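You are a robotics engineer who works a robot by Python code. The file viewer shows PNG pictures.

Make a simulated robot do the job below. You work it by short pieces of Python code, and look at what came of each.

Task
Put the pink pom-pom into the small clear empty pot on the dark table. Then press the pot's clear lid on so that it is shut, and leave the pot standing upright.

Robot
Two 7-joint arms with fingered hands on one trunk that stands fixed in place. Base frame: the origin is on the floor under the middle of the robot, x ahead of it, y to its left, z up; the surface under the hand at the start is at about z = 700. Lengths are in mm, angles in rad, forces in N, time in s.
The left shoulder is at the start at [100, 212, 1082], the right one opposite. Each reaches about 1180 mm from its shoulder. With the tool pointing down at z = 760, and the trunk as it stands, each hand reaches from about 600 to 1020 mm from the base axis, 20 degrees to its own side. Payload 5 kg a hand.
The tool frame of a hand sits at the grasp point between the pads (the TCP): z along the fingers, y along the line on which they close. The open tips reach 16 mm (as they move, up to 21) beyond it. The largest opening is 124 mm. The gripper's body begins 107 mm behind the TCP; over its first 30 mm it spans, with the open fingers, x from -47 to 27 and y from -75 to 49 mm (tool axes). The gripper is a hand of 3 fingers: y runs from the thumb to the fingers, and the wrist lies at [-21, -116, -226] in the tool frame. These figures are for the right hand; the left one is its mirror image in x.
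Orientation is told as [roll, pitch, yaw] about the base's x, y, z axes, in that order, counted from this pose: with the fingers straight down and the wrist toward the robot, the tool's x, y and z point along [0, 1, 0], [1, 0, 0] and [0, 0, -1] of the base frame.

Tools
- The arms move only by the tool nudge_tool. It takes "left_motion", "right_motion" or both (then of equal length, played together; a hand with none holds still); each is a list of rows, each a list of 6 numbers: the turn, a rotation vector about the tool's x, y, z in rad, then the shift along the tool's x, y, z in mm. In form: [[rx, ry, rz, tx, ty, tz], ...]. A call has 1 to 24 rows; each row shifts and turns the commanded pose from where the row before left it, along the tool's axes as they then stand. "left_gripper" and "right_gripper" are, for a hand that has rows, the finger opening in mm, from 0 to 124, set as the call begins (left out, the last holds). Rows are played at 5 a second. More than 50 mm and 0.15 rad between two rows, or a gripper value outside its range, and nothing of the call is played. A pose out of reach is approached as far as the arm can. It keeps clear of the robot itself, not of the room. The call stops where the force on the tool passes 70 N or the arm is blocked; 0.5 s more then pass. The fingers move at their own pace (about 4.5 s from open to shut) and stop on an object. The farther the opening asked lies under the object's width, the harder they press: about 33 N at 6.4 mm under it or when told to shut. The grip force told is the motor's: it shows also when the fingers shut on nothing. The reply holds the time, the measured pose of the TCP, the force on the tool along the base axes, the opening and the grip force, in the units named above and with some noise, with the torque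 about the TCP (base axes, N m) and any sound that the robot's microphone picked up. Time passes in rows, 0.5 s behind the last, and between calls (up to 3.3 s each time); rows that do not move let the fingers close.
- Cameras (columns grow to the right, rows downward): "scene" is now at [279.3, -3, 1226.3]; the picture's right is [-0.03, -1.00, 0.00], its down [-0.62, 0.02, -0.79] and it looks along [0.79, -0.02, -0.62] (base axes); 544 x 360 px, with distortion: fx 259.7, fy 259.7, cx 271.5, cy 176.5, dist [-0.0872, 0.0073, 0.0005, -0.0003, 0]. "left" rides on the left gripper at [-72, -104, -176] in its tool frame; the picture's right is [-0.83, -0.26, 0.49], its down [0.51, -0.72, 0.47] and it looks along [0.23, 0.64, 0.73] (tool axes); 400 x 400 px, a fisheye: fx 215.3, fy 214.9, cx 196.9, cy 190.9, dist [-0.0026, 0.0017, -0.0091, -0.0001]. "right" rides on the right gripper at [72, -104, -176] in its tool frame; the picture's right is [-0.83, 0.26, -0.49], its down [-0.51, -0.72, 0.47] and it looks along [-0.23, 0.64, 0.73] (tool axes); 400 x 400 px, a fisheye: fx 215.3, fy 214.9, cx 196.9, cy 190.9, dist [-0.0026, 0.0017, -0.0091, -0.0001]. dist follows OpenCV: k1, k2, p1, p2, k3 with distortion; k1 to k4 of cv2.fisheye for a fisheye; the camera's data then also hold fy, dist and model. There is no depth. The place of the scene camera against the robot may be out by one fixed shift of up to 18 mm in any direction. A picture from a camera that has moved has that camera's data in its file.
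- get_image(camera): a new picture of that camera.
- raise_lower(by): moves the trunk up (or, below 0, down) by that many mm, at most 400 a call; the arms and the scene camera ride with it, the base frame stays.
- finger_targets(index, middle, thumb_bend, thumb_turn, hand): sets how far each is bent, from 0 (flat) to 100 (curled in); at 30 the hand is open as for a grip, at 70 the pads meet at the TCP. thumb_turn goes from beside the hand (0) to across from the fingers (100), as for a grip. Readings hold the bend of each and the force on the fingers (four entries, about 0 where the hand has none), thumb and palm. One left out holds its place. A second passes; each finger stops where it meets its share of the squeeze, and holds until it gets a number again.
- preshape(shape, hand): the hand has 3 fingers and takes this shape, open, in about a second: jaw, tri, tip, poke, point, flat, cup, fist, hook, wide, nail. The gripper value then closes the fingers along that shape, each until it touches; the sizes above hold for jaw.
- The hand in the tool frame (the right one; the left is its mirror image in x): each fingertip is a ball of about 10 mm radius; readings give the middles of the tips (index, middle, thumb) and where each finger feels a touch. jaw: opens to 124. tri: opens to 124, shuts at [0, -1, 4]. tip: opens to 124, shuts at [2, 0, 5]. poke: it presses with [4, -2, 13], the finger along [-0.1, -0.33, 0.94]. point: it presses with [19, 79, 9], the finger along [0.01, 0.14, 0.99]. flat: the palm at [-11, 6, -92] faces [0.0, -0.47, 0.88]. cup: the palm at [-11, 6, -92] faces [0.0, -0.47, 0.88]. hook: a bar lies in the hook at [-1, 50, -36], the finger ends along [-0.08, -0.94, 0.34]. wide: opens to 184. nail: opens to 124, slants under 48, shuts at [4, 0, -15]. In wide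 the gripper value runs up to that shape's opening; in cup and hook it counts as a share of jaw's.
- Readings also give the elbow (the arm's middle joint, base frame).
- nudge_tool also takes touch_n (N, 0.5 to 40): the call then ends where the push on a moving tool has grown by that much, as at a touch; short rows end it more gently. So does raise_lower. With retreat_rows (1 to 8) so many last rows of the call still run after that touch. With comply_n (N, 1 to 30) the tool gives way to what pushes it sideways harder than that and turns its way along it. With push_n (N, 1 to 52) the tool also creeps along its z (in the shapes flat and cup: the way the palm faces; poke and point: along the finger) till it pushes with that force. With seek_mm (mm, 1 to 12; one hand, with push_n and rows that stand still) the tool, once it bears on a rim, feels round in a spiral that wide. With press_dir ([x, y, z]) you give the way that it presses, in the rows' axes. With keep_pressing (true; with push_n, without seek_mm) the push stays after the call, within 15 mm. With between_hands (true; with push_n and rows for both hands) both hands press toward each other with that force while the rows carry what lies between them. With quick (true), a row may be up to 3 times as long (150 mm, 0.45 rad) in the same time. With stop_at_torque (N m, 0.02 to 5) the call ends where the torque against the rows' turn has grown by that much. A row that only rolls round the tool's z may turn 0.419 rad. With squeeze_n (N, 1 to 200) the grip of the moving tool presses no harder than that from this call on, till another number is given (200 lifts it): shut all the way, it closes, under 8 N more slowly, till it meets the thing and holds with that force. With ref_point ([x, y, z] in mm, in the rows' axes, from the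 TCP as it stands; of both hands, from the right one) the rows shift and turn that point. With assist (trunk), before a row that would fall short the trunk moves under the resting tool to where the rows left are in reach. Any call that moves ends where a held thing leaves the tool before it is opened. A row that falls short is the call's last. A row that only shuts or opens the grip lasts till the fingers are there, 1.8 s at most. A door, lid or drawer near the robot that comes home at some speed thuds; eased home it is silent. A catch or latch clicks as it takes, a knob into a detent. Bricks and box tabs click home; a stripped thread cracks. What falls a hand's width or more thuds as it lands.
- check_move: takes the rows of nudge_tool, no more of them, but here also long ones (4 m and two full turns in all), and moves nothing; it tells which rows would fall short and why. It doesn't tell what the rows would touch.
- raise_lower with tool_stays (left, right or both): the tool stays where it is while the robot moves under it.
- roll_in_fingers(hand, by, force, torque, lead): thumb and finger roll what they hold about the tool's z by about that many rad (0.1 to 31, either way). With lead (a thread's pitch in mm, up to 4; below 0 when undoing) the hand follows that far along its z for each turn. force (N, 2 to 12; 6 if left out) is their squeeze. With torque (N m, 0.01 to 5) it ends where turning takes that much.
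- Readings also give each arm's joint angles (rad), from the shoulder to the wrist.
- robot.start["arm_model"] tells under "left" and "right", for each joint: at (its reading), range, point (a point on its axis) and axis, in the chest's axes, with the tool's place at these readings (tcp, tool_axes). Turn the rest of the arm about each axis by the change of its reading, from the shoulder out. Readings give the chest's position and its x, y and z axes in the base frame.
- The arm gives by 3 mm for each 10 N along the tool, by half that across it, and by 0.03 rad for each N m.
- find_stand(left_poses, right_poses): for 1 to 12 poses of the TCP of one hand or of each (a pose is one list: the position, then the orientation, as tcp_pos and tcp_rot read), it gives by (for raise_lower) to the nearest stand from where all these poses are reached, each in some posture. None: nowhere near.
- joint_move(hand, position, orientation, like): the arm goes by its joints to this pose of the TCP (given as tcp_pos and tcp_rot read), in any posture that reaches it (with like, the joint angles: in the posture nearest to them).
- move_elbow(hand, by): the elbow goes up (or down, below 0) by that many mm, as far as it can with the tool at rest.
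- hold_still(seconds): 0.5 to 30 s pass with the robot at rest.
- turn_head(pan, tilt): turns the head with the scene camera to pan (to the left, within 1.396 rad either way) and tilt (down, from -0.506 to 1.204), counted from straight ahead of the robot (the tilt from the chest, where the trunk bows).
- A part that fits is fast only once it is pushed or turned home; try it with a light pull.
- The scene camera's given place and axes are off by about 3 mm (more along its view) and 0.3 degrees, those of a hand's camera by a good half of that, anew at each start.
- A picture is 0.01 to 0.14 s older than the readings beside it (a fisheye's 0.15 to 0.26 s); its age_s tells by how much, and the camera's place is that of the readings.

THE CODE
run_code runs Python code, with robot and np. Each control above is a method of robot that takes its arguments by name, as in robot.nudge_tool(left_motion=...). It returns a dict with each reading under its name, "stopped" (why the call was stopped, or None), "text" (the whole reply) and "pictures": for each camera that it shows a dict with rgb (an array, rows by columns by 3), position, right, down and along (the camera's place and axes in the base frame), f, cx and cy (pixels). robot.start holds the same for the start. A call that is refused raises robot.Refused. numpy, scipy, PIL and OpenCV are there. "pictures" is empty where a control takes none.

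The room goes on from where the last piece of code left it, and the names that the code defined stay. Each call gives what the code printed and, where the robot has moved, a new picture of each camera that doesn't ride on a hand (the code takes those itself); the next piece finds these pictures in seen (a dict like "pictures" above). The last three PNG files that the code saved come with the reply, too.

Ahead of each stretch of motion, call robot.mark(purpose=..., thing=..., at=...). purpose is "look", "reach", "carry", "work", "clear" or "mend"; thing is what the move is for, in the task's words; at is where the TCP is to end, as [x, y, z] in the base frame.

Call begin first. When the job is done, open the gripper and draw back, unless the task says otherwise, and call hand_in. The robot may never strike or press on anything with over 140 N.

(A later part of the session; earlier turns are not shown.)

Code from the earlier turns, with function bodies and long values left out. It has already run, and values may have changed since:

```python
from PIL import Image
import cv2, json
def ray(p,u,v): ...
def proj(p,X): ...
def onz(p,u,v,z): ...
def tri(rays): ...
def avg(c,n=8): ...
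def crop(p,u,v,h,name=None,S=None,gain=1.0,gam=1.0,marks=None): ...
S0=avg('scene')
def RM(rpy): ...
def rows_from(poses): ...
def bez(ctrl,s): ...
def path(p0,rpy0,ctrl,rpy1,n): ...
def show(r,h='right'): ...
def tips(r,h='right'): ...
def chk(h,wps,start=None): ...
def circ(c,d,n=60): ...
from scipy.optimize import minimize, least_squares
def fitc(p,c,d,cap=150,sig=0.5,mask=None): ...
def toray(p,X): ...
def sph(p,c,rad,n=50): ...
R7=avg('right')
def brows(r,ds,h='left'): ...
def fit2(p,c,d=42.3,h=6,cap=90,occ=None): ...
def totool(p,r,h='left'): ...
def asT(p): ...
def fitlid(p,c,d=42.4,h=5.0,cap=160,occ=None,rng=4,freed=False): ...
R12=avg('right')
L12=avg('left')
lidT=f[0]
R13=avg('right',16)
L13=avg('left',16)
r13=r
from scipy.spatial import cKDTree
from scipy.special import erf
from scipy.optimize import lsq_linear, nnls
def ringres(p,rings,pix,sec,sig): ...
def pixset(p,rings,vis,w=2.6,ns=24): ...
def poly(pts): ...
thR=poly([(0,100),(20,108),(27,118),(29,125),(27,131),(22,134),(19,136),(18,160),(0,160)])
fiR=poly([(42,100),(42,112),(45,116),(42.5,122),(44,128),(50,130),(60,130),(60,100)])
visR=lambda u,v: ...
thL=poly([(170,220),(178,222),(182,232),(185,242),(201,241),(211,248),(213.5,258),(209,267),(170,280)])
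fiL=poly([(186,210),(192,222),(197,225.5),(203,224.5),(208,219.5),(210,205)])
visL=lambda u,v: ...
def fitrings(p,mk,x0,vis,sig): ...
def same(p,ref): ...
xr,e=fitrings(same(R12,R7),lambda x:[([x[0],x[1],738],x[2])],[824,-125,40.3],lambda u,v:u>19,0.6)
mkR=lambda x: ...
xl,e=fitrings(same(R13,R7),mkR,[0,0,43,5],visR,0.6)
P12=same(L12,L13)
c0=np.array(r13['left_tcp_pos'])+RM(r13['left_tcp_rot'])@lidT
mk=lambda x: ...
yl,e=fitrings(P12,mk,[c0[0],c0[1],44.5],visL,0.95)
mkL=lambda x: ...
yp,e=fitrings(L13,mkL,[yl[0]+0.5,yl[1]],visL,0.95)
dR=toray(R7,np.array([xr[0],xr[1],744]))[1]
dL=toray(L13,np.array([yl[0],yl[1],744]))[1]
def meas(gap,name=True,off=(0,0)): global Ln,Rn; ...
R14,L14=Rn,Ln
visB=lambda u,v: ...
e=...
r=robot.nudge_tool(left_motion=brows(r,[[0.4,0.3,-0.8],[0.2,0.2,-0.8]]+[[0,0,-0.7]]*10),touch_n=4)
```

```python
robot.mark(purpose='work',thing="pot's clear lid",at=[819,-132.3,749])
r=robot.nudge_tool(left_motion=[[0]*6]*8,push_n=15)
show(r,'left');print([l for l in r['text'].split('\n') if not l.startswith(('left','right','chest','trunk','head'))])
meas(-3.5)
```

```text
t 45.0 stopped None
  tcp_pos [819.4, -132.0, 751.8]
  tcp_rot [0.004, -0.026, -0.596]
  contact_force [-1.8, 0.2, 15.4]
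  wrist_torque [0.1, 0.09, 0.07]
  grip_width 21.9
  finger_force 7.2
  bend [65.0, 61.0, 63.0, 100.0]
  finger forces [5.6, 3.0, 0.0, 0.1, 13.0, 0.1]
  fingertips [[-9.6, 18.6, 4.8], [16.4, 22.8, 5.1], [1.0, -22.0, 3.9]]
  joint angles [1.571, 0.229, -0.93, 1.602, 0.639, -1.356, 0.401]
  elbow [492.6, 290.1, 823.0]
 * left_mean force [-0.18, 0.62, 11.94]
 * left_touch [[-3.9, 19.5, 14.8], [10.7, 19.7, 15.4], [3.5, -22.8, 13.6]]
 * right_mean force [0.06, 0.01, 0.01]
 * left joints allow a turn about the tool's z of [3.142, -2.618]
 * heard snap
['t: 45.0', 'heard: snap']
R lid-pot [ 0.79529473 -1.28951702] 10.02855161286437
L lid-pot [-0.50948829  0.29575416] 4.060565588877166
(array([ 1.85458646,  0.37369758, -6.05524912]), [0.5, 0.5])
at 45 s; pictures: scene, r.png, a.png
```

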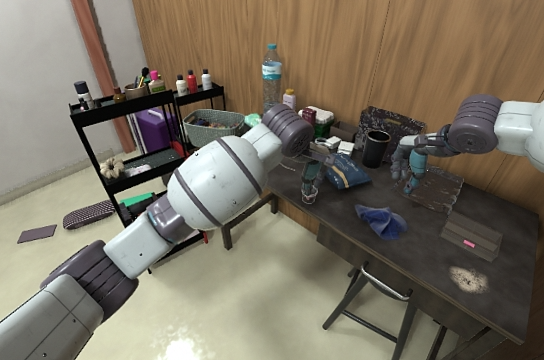

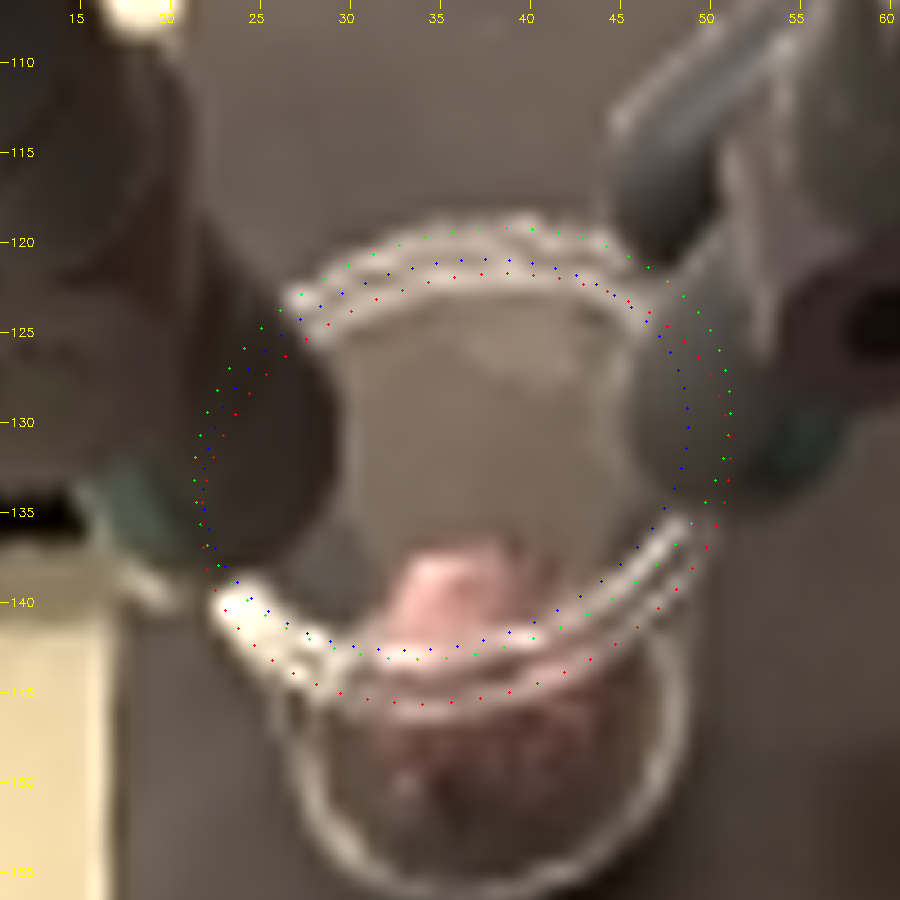

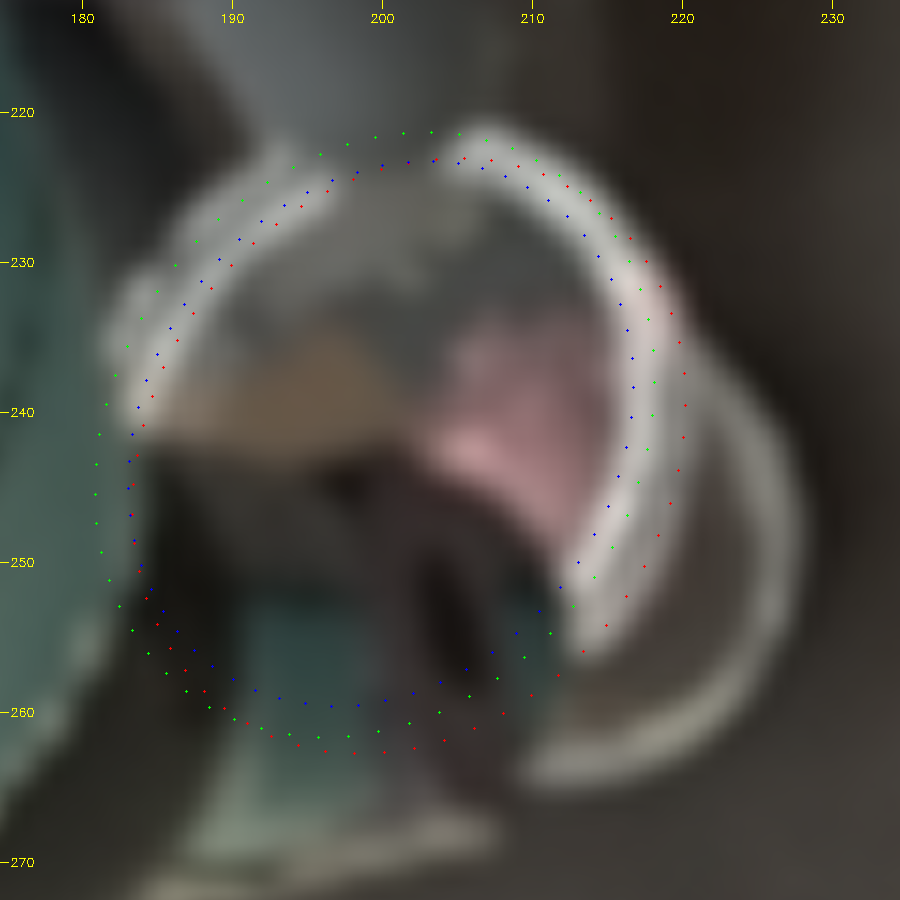

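```python
R16,L16=Rn,Ln
robot.mark(purpose='work',thing="pot's clear lid",at=[819.4,-132,757])
r=robot.nudge_tool(left_motion=brows(r,[[0,0,1.5],[0,0,2],[0,0,2],[0,0,2],[0,0,1.5],[0,0,1]]))
show(r,'left')
R17=same(avg('right',16),R7);L17=same(avg('left',16),L13);S17=avg('scene',16)
crop(R17,36,136,25,'r.png',gain=1.5);crop(L17,205,243,30,'a.png',gain=1.8)
visRB=lambda u,v:(v>148)&(u>20)
for p in [same(R12,R7),R16,R17]:
    b,e=fitrings(p,lambda x:[([x[0],x[1],702.5],34.5)],xr[:2]+([2,2] if p is R17 else [0,0]),visRB,0.7);print('R base',b,e)
for p in [L14,L16,L17]:
    b,e=fitrings(p,lambda x:[([x[0],x[1],744+4-35.5],34.5)],yl[:2],visB,1.0);print('L base',yl[:2]-b,e)
```

```text
t 46.5 stopped None
  tcp_pos [818.7, -131.3, 753.7]
  tcp_rot [0.001, -0.023, -0.596]
  contact_force [0.1, 0.7, 0.0]
  wrist_torque [-0.04, -0.01, -0.03]
  grip_width 22.3
  finger_force 7.3
  bend [64.0, 61.0, 63.0, 100.0]
  finger forces [3.4, 3.0, 0.0, 0.0, 9.1, 0.0]
  fingertips [[-9.6, 18.6, 4.8], [16.4, 22.8, 5.1], [-0.6, -22.6, 4.1]]
  joint angles [1.573, 0.23, -0.927, 1.606, 0.642, -1.365, 0.403]
  elbow [492.2, 296.5, 821.8]
 * left_touch [[-3.1, 18.5, 14.7], [9.7, 20.4, 16.0], [5.7, -23.4, 14.9]]
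 * left joints allow a turn about the tool's z of [3.142, -1.222]
R base [ 826.13837647 -123.83410117] 5.992982701451095
R base [ 826.58967947 -125.58636402] 4.907117607689797
R base [ 826.65256854 -124.47321866] 5.739951718552028
L base [ 1.98429412 -0.45677762] 2.6360147370149685
L base [-0.01141514  0.18877516] 1.7553379626855858
L base [-0.20052981  0.28498942] 1.9500255483246898
at 47 s; pictures: scene, r.png, a.png
```

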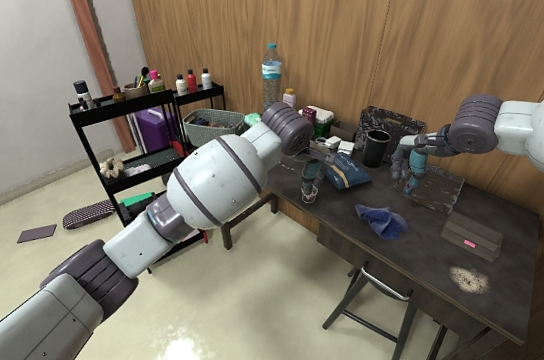

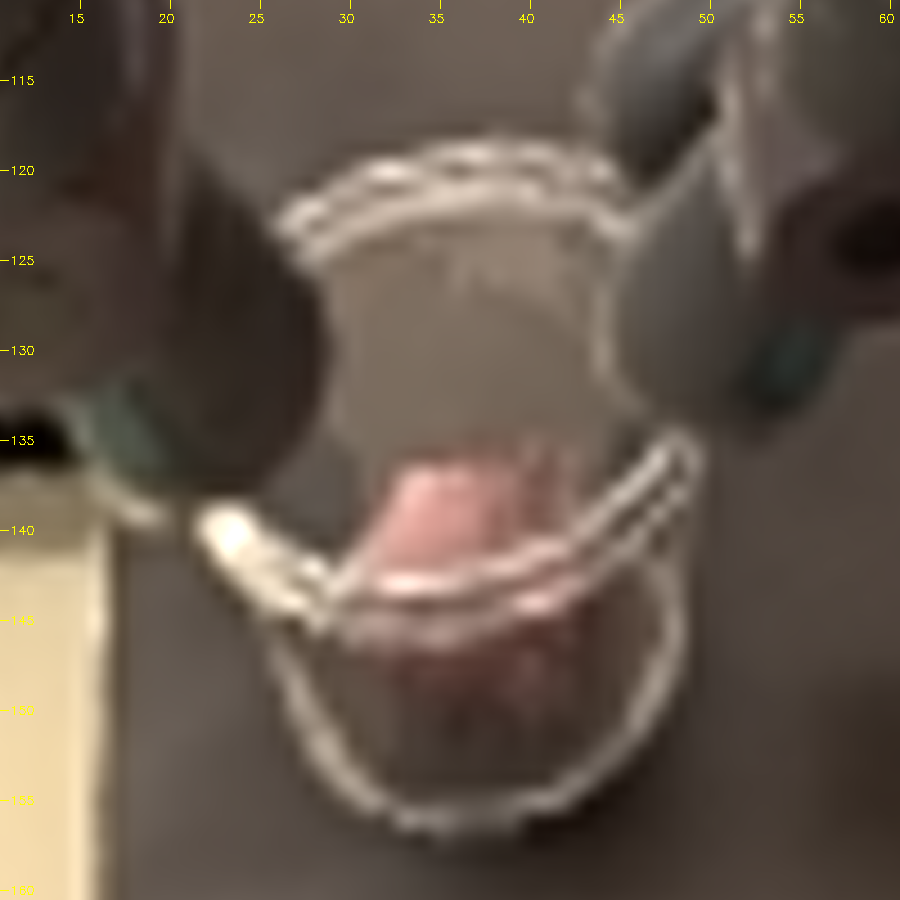

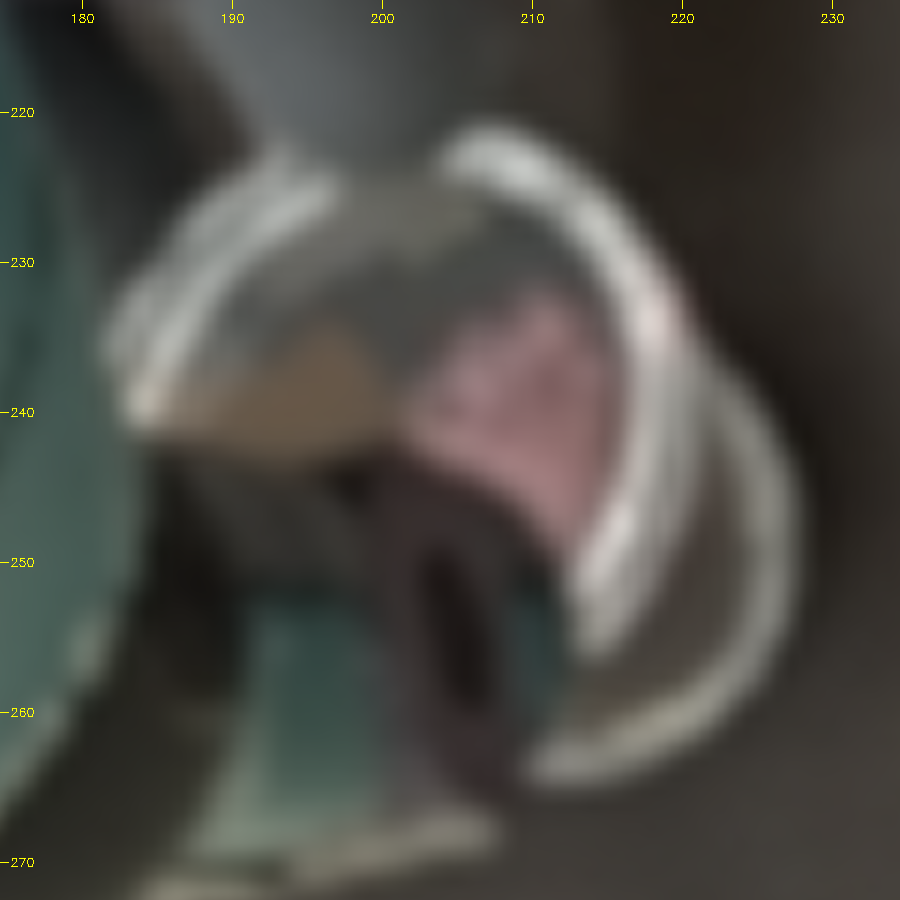

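```python
r=robot.nudge_tool(left_motion=brows(r,[[0,0,1.5],[0,0,2],[0,0,1.5]]))
show(r,'left')
R18=same(avg('right',16),R7);L18=same(avg('left',16),L13)
crop(R18,36,136,25,'r.png',gain=1.5);crop(L18,205,243,30,'a.png',gain=1.8)
b,e=fitrings(R18,lambda x:[([x[0],x[1],702.5+5],34.5)],xr[:2]+[2,1],lambda u,v:(v>145.5)&(u>20),0.7);print('R base (+5)',b,e)
b,e=fitrings(L18,lambda x:[([x[0],x[1],744+4-35.5],34.5)],yl[:2],visB,1.0);print('L base',yl[:2]-b,e)
```

```text
t 47.4 stopped None
  tcp_pos [820.0, -132.4, 757.4]
  tcp_rot [0.001, -0.023, -0.596]
  contact_force [-0.2, 0.2, 0.7]
  wrist_torque [0.03, -0.02, -0.02]
  grip_width 22.3
  finger_force 7.0
  bend [64.0, 61.0, 63.0, 100.0]
  finger forces [3.4, 3.0, 0.1, 0.0, 8.9, 0.0]
  fingertips [[-9.6, 18.6, 4.8], [16.4, 22.8, 5.1], [-0.6, -22.6, 4.1]]
  joint angles [1.576, 0.229, -0.923, 1.609, 0.644, -1.37, 0.403]
  elbow [495.6, 293.9, 823.4]
 * left_touch [[-3.6, 18.9, 15.5], [10.2, 19.7, 16.4], [5.8, -23.1, 15.2]]
 * left joints allow a turn about the tool's z of [3.142, -1.222]
R base (+5) [ 826.66349617 -124.74492458] 5.448688563236144
L base [-0.39820789  0.04632447] 1.8486226433105155
at 47 s; pictures: scene, r.png, a.png
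```

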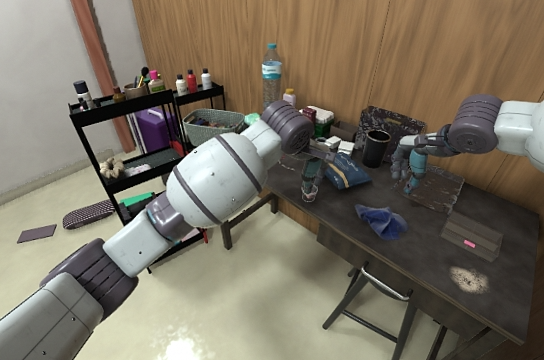

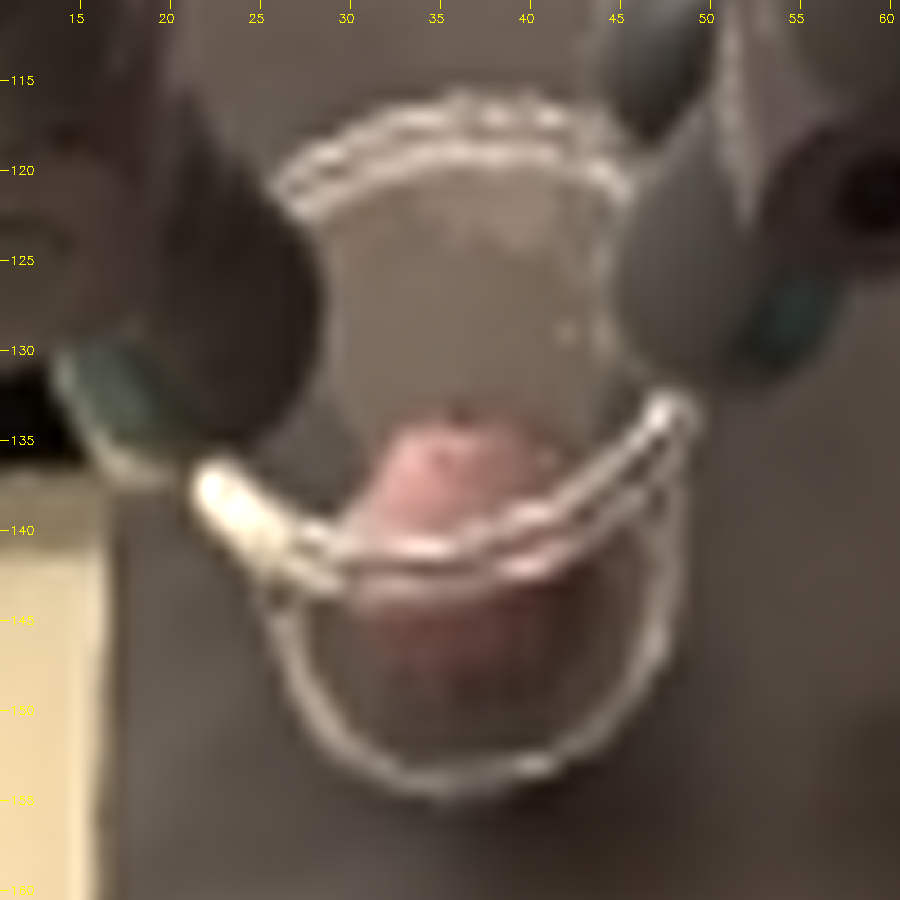

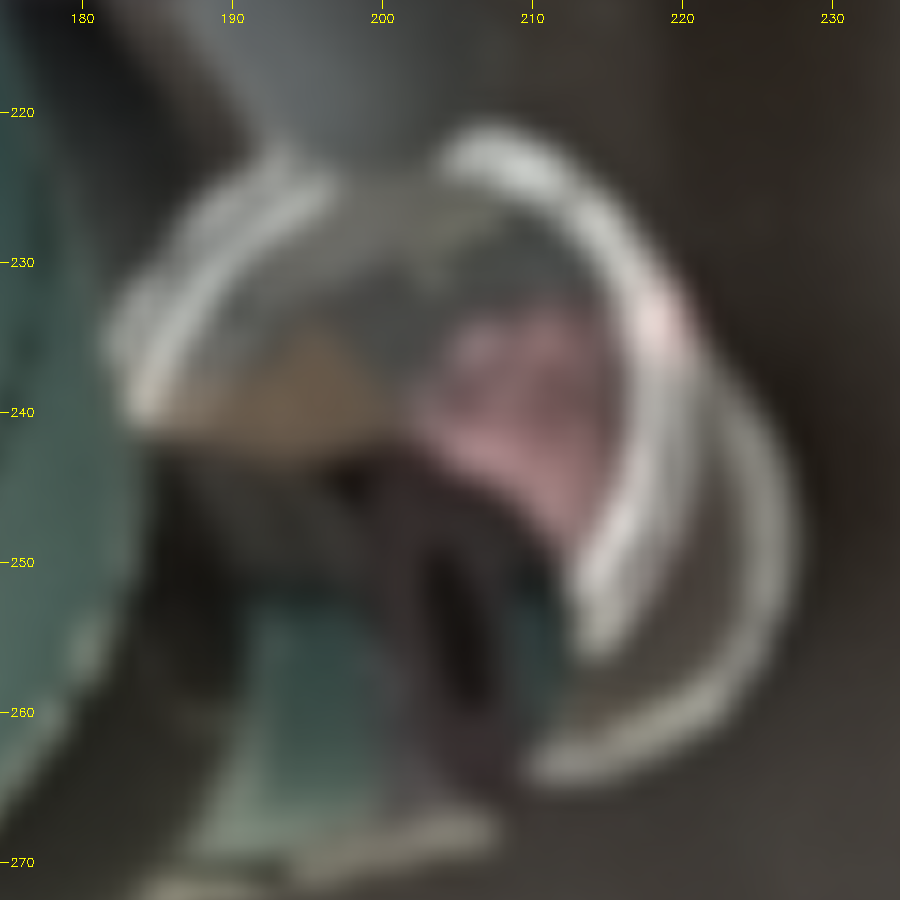

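```python
robot.mark(purpose='carry',thing="small clear pot",at=[819.4,-132,752.3])
r=robot.nudge_tool(left_motion=brows(r,[[0,0,-1.3],[0,0,-1.6],[0,0,-1.2],[0,0,-0.8],[0,0,-0.6],[0,0,-0.5],[0,0,0],[0,0,0]]),touch_n=3)
show(r,'left')
R19=same(avg('right',16),R7)
b,e=fitrings(R19,lambda x:[([x[0],x[1],702.5],34.5)],xr[:2]+[2,1],visRB,0.7);print('R base',b,e)
crop(R19,36,136,25,'r.png',gain=1.5)
```

```text
t 49.1 stopped None
  tcp_pos [820.6, -132.1, 752.2]
  tcp_rot [0.003, -0.023, -0.596]
  contact_force [-0.1, 0.0, -0.2]
  wrist_torque [-0.02, -0.03, 0.0]
  grip_width 22.3
  finger_force 7.1
  bend [64.0, 61.0, 63.0, 100.0]
  finger forces [3.4, 3.0, 0.0, 0.0, 9.0, 0.0]
  fingertips [[-9.6, 18.6, 4.8], [16.4, 22.8, 5.1], [-0.6, -22.6, 4.1]]
  joint angles [1.573, 0.229, -0.925, 1.604, 0.641, -1.363, 0.401]
  elbow [492.1, 293.4, 820.9]
 * left_mean force [-0.03, -0.28, -0.37]
 * left_touch [[-2.9, 19.1, 15.1], [10.1, 20.6, 15.3], [6.3, -22.9, 15.0]]
 * right_mean force [-0.3, 0.15, -0.39]
 * left joints allow a turn about the tool's z of [3.142, -1.222]
R base [ 827.83343581 -124.27196477] 5.1360341908318405
at 49 s; pictures: scene, r.png
```

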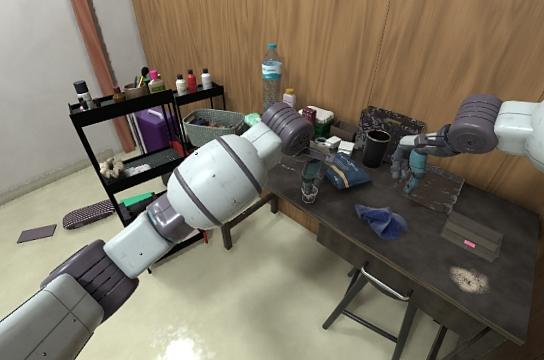

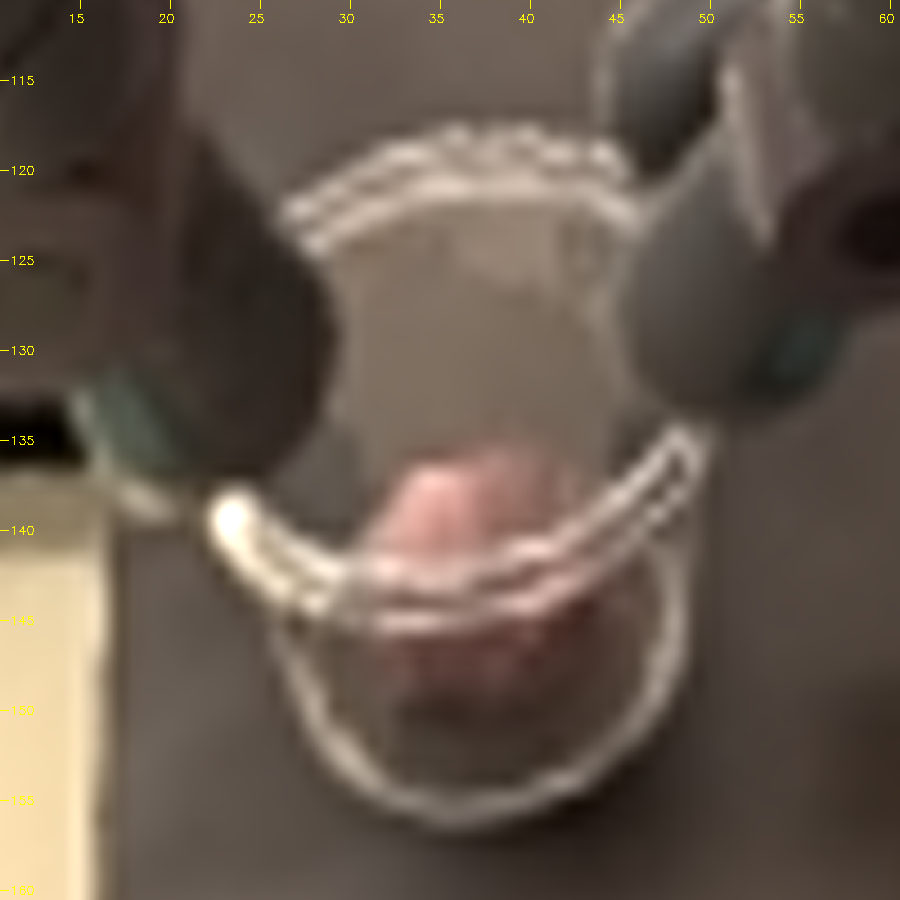

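```python
r=robot.nudge_tool(left_motion=brows(r,[[0,0,-0.5]]*4),touch_n=2)
print(r['stopped'],r['left_tcp_pos'],r['left_contact_force'],r['left_finger forces'])
robot.mark(purpose='clear',thing="small clear pot",at=[800,20,880])
r=robot.nudge_tool(left_motion=[[0]*6]*5,left_gripper=62)
show(r,'left')
R20=same(avg('right',16),R7);L20=same(avg('left',16),L13)
crop(R20,36,136,30,'r.png',gain=1.5);crop(L20,205,243,40,'a.png',gain=1.8)
```

```text
stopped in row 4 (left hand): the force on the tool changed by as much as was asked; the commanded pose now lies on the row's line, as far along as the tool got [821.0, -132.0, 751.9] [1.1, -0.8, 0.1] [3.5, 3.1, 0.0, 0.0, 9.9, 0.0]
t 52.3 stopped None
  tcp_pos [820.6, -133.0, 752.9]
  tcp_rot [0.003, -0.023, -0.596]
  contact_force [0.2, 0.4, -0.6]
  wrist_torque [0.01, 0.01, -0.02]
  grip_width 60.3
  finger_force 0.1
  bend [50.0, 50.0, 50.0, 100.0]
  finger forces [0.1, 0.0, 0.1, 0.0, 0.0, 0.0]
  fingertips [[-8.9, 41.1, 5.3], [15.0, 40.7, 5.2], [0.4, -41.9, 4.3]]
  joint angles [1.571, 0.229, -0.925, 1.604, 0.639, -1.363, 0.4]
  elbow [494.6, 290.9, 820.6]
 * left_mean force [0.18, 0.12, 0.38]
 * right_mean force [0.12, 0.02, 0.13]
 * left joints allow a turn about the tool's z of [3.142, -1.222]
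at 52 s; pictures: scene, r.png, a.png
```

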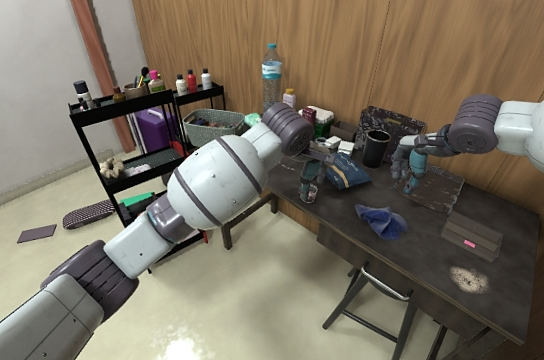

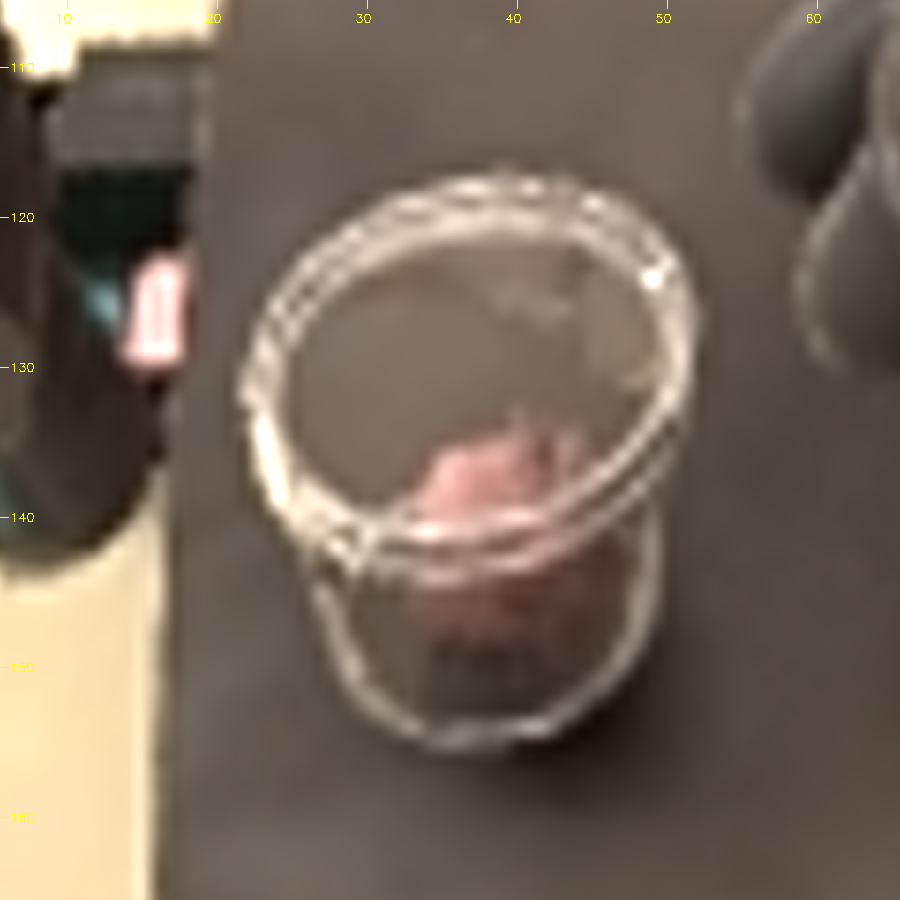

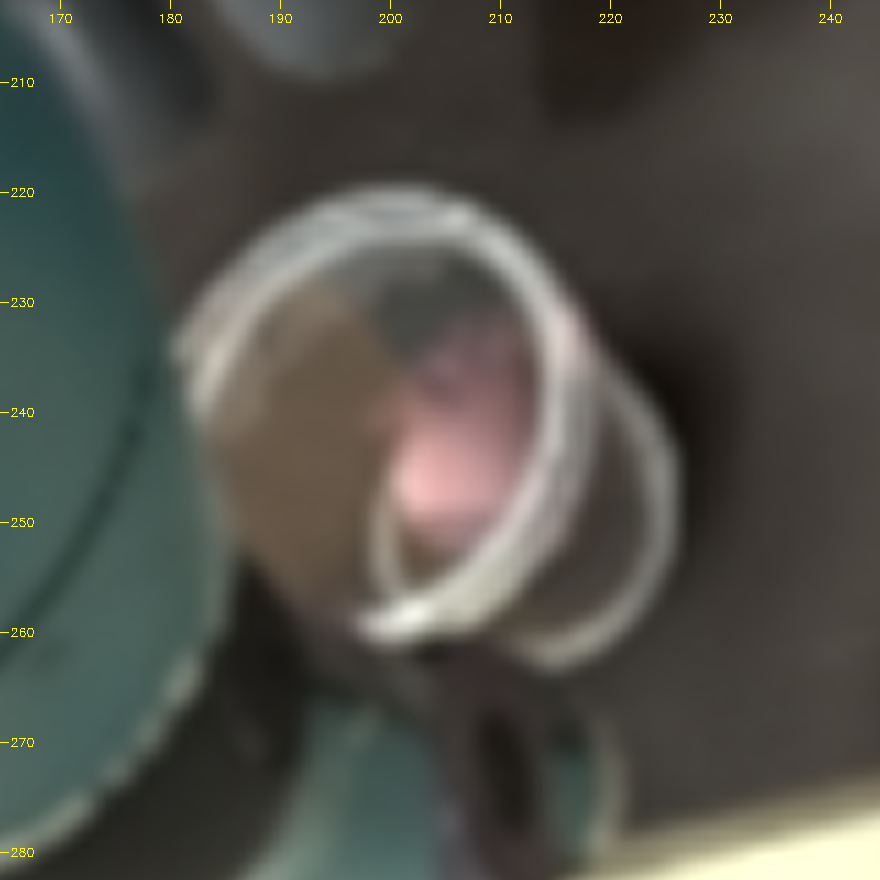

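```python
R20=same(avg('right',16),R7)
b0,e=fitrings(same(R12,R7),lambda x:[([x[0],x[1],702.5],34.5)],xr[:2],visRB,0.7)
b,e=fitrings(R20,lambda x:[([x[0],x[1],702.5],34.5)],xr[:2]+[5,2],lambda u,v:(v>146.5)&(u>20),0.7);print('pot moved',b-b0)
pc=xr[:2]+b-b0
mkF=lambda x:[([pc[0]+x[1]*0.8,pc[1]-x[1]*0.6,738+x[0]+5.1],x[2]),([pc[0]+x[1]*0.8,pc[1]-x[1]*0.6,738+x[0]],x[2]),([pc[0],pc[1],738],xr[2])]
a,e=fitrings(R20,mkF,[-3,0,44.5],lambda u,v:u>19,0.6);print('gap, lateral, d',a,e)
_circ=circ
def fit_tilt(p,c,d,h,vis,sig,extra=[]):
    global circ
    x=np.array([c[0],c[1],d,0,0.])
    def mk2(x):
        global circ
        def cc(c_,d_,n=60):
            C=_circ(c_,d_,n)
            if d_>42: C[:,2]+=((C[:,0]-c_[0])*x[3]+(C[:,1]-c_[1])*x[4])/22
            return C
        circ=cc
        return [([x[0],x[1],c[2]+h],x[2]),([x[0],x[1],c[2]],x[2])]+extra
    try: return fitrings(p,mk2,x,vis,sig)
    finally: circ=_circ
print(fit_tilt(R20,[pc[0],pc[1],738+a[0]],44.5,5.1,lambda u,v:u>19,0.6,[([pc[0],pc[1],738],xr[2])]))
crop(R20,36,136,25,'r.png',gain=1.5,marks=[(circ(*k),c) for k,c in zip(mkF(a),[(0,255,0),(255,0,0),(0,0,255)])])
print(robot.check_move(left_motion=path(r['left_tcp_pos'],r['left_tcp_rot'],[[820,-133,860],[780,70,910]],[0,0,-0.3],12))['text'])
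```

```text
pot moved [ 3.14138256 -0.25932464]
gap, lateral, d [-2.89765812  0.19752218 43.83262779] 8.932671734895871
(array([ 8.27968404e+02, -1.25425613e+02,  4.36886329e+01,  1.41820513e-01,
        5.17231722e-02]), np.float64(8.972018706708512))
every row is in reach
left fingertips at the last pose, as now bent (base frame): [[817.0, 50.0, 904.0], [824.0, 75.0, 904.0], [741.0, 84.0, 905.0]]
at 52 s; pictures: scene, r.png
```

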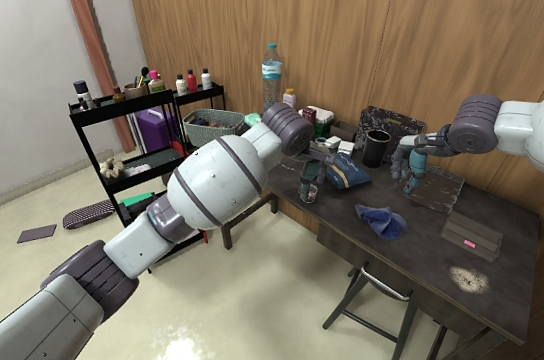

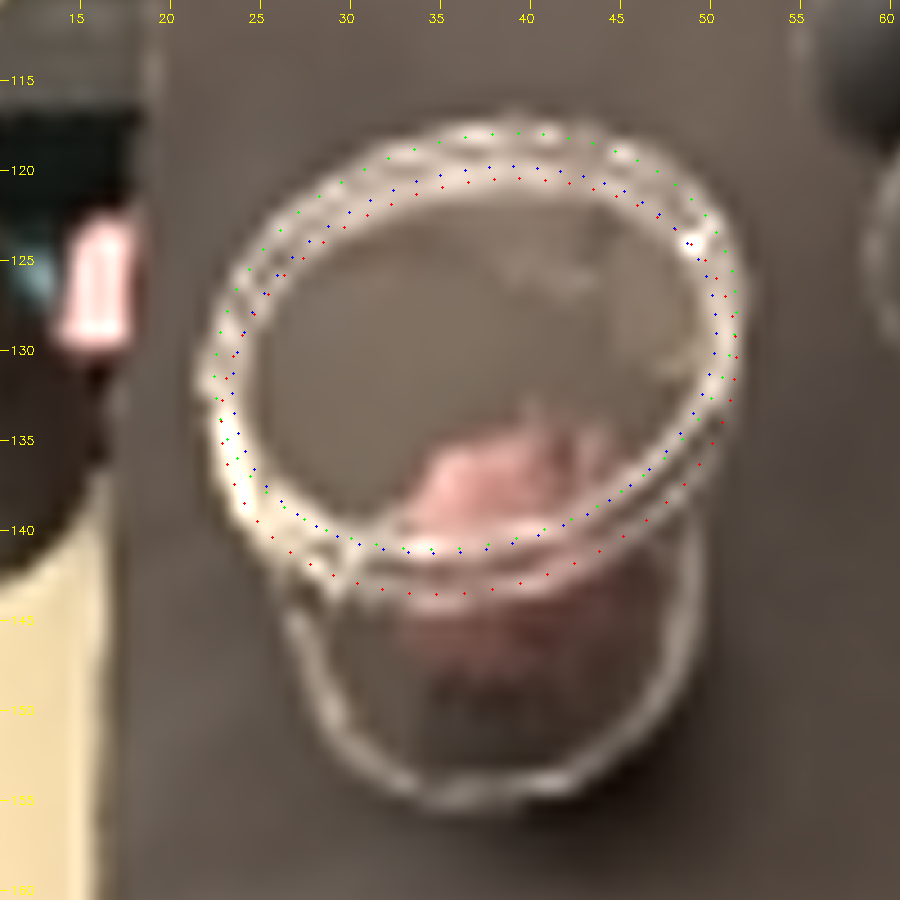

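```python
robot.mark(purpose='clear',thing="small clear pot",at=[780,70,910])
r=robot.nudge_tool(left_motion=path(r['left_tcp_pos'],r['left_tcp_rot'],[[820,-133,800],[820,-133,880],[780,70,910]],[0,0,-0.3],12))
show(r,'left')
SF=avg('scene');RF=avg('right');LF=avg('left')
crop(RF,38,136,30,'r.png',gain=1.5)
uv=proj(LF,[823,-130,720])[0];crop(LF,uv[0],uv[1],25,'l.png',gain=1.7)
A=np.vstack([S0['rgb'][40:300,170:510],SF['rgb'][40:300,170:510]]).astype(np.uint8)
Image.fromarray(A).resize((850,1300),Image.BICUBIC).save('s.png')
```

```text
t 55.1 stopped None
  tcp_pos [781.3, 72.6, 906.8]
  tcp_rot [-0.003, 0.0, -0.303]
  contact_force [1.1, -0.9, -0.8]
  wrist_torque [0.0, -0.03, -0.03]
  grip_width 60.3
  finger_force 0.1
  bend [50.0, 50.0, 50.0, 100.0]
  finger forces [0.0, 0.1, 0.0, 0.0, 0.0, 0.0]
  fingertips [[-8.9, 41.1, 5.3], [15.0, 40.7, 5.2], [0.4, -41.9, 4.3]]
  joint angles [1.628, 0.503, -0.689, 1.923, 0.773, -1.719, 0.585]
  elbow [477.4, 422.3, 871.8]
 * left joints allow a turn about the tool's z of [3.491, -2.618]
at 55 s; pictures: scene, r.png, l.png, s.png
```

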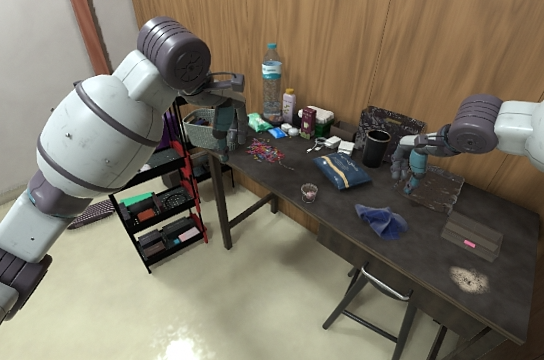

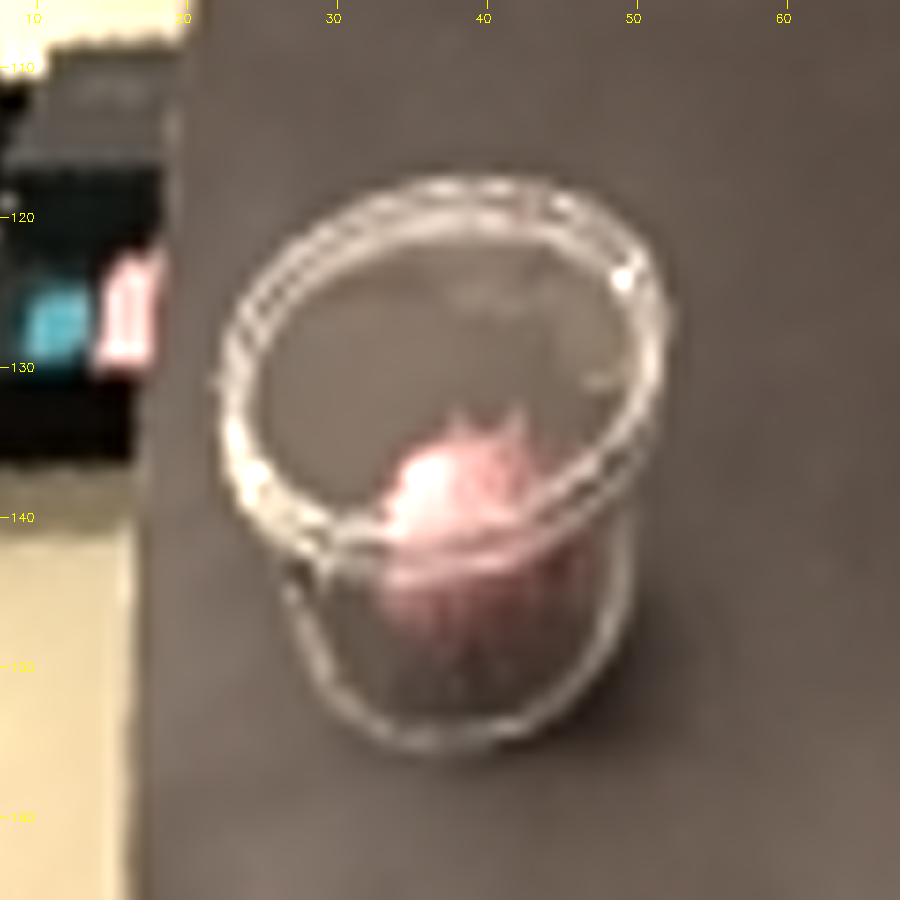

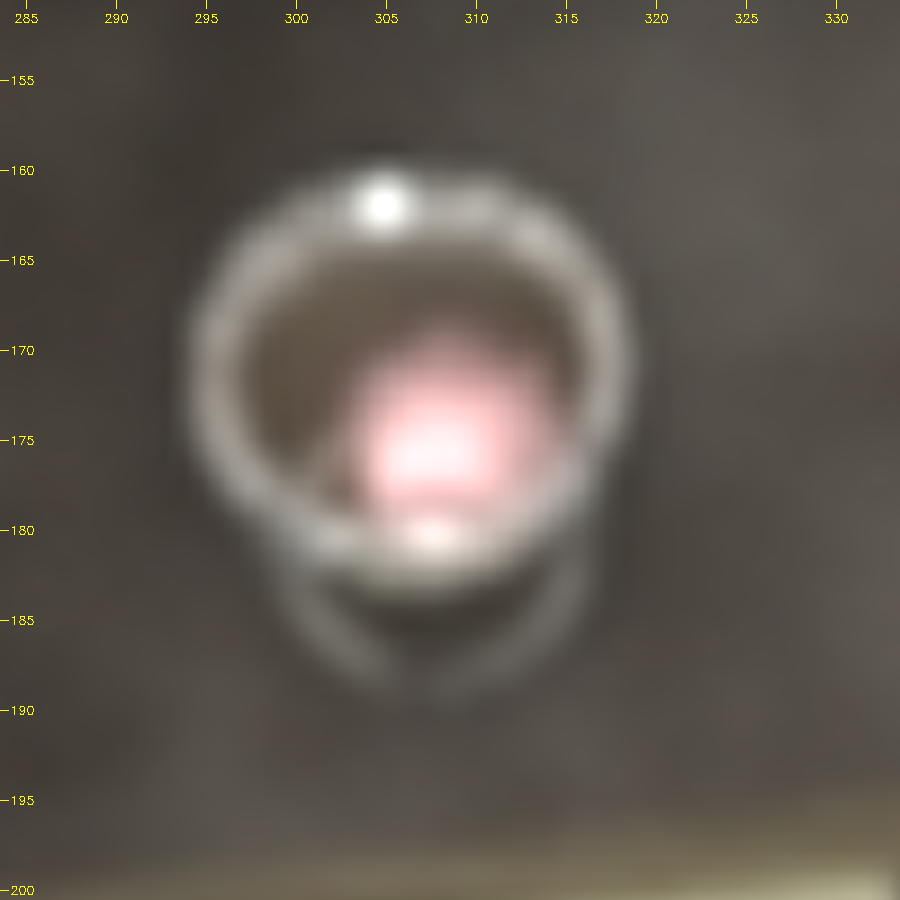

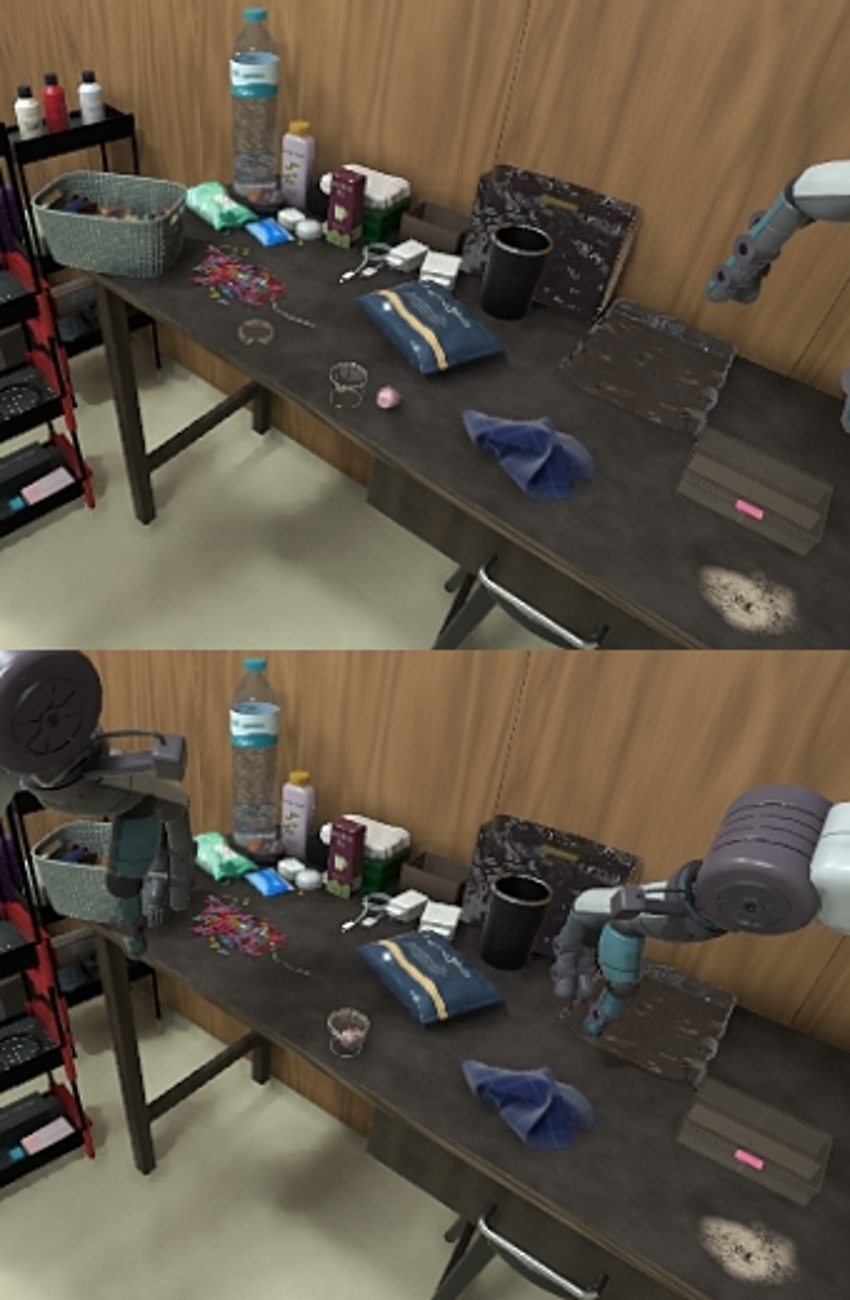

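Request:
hand_in()

```text
Handed in.
```

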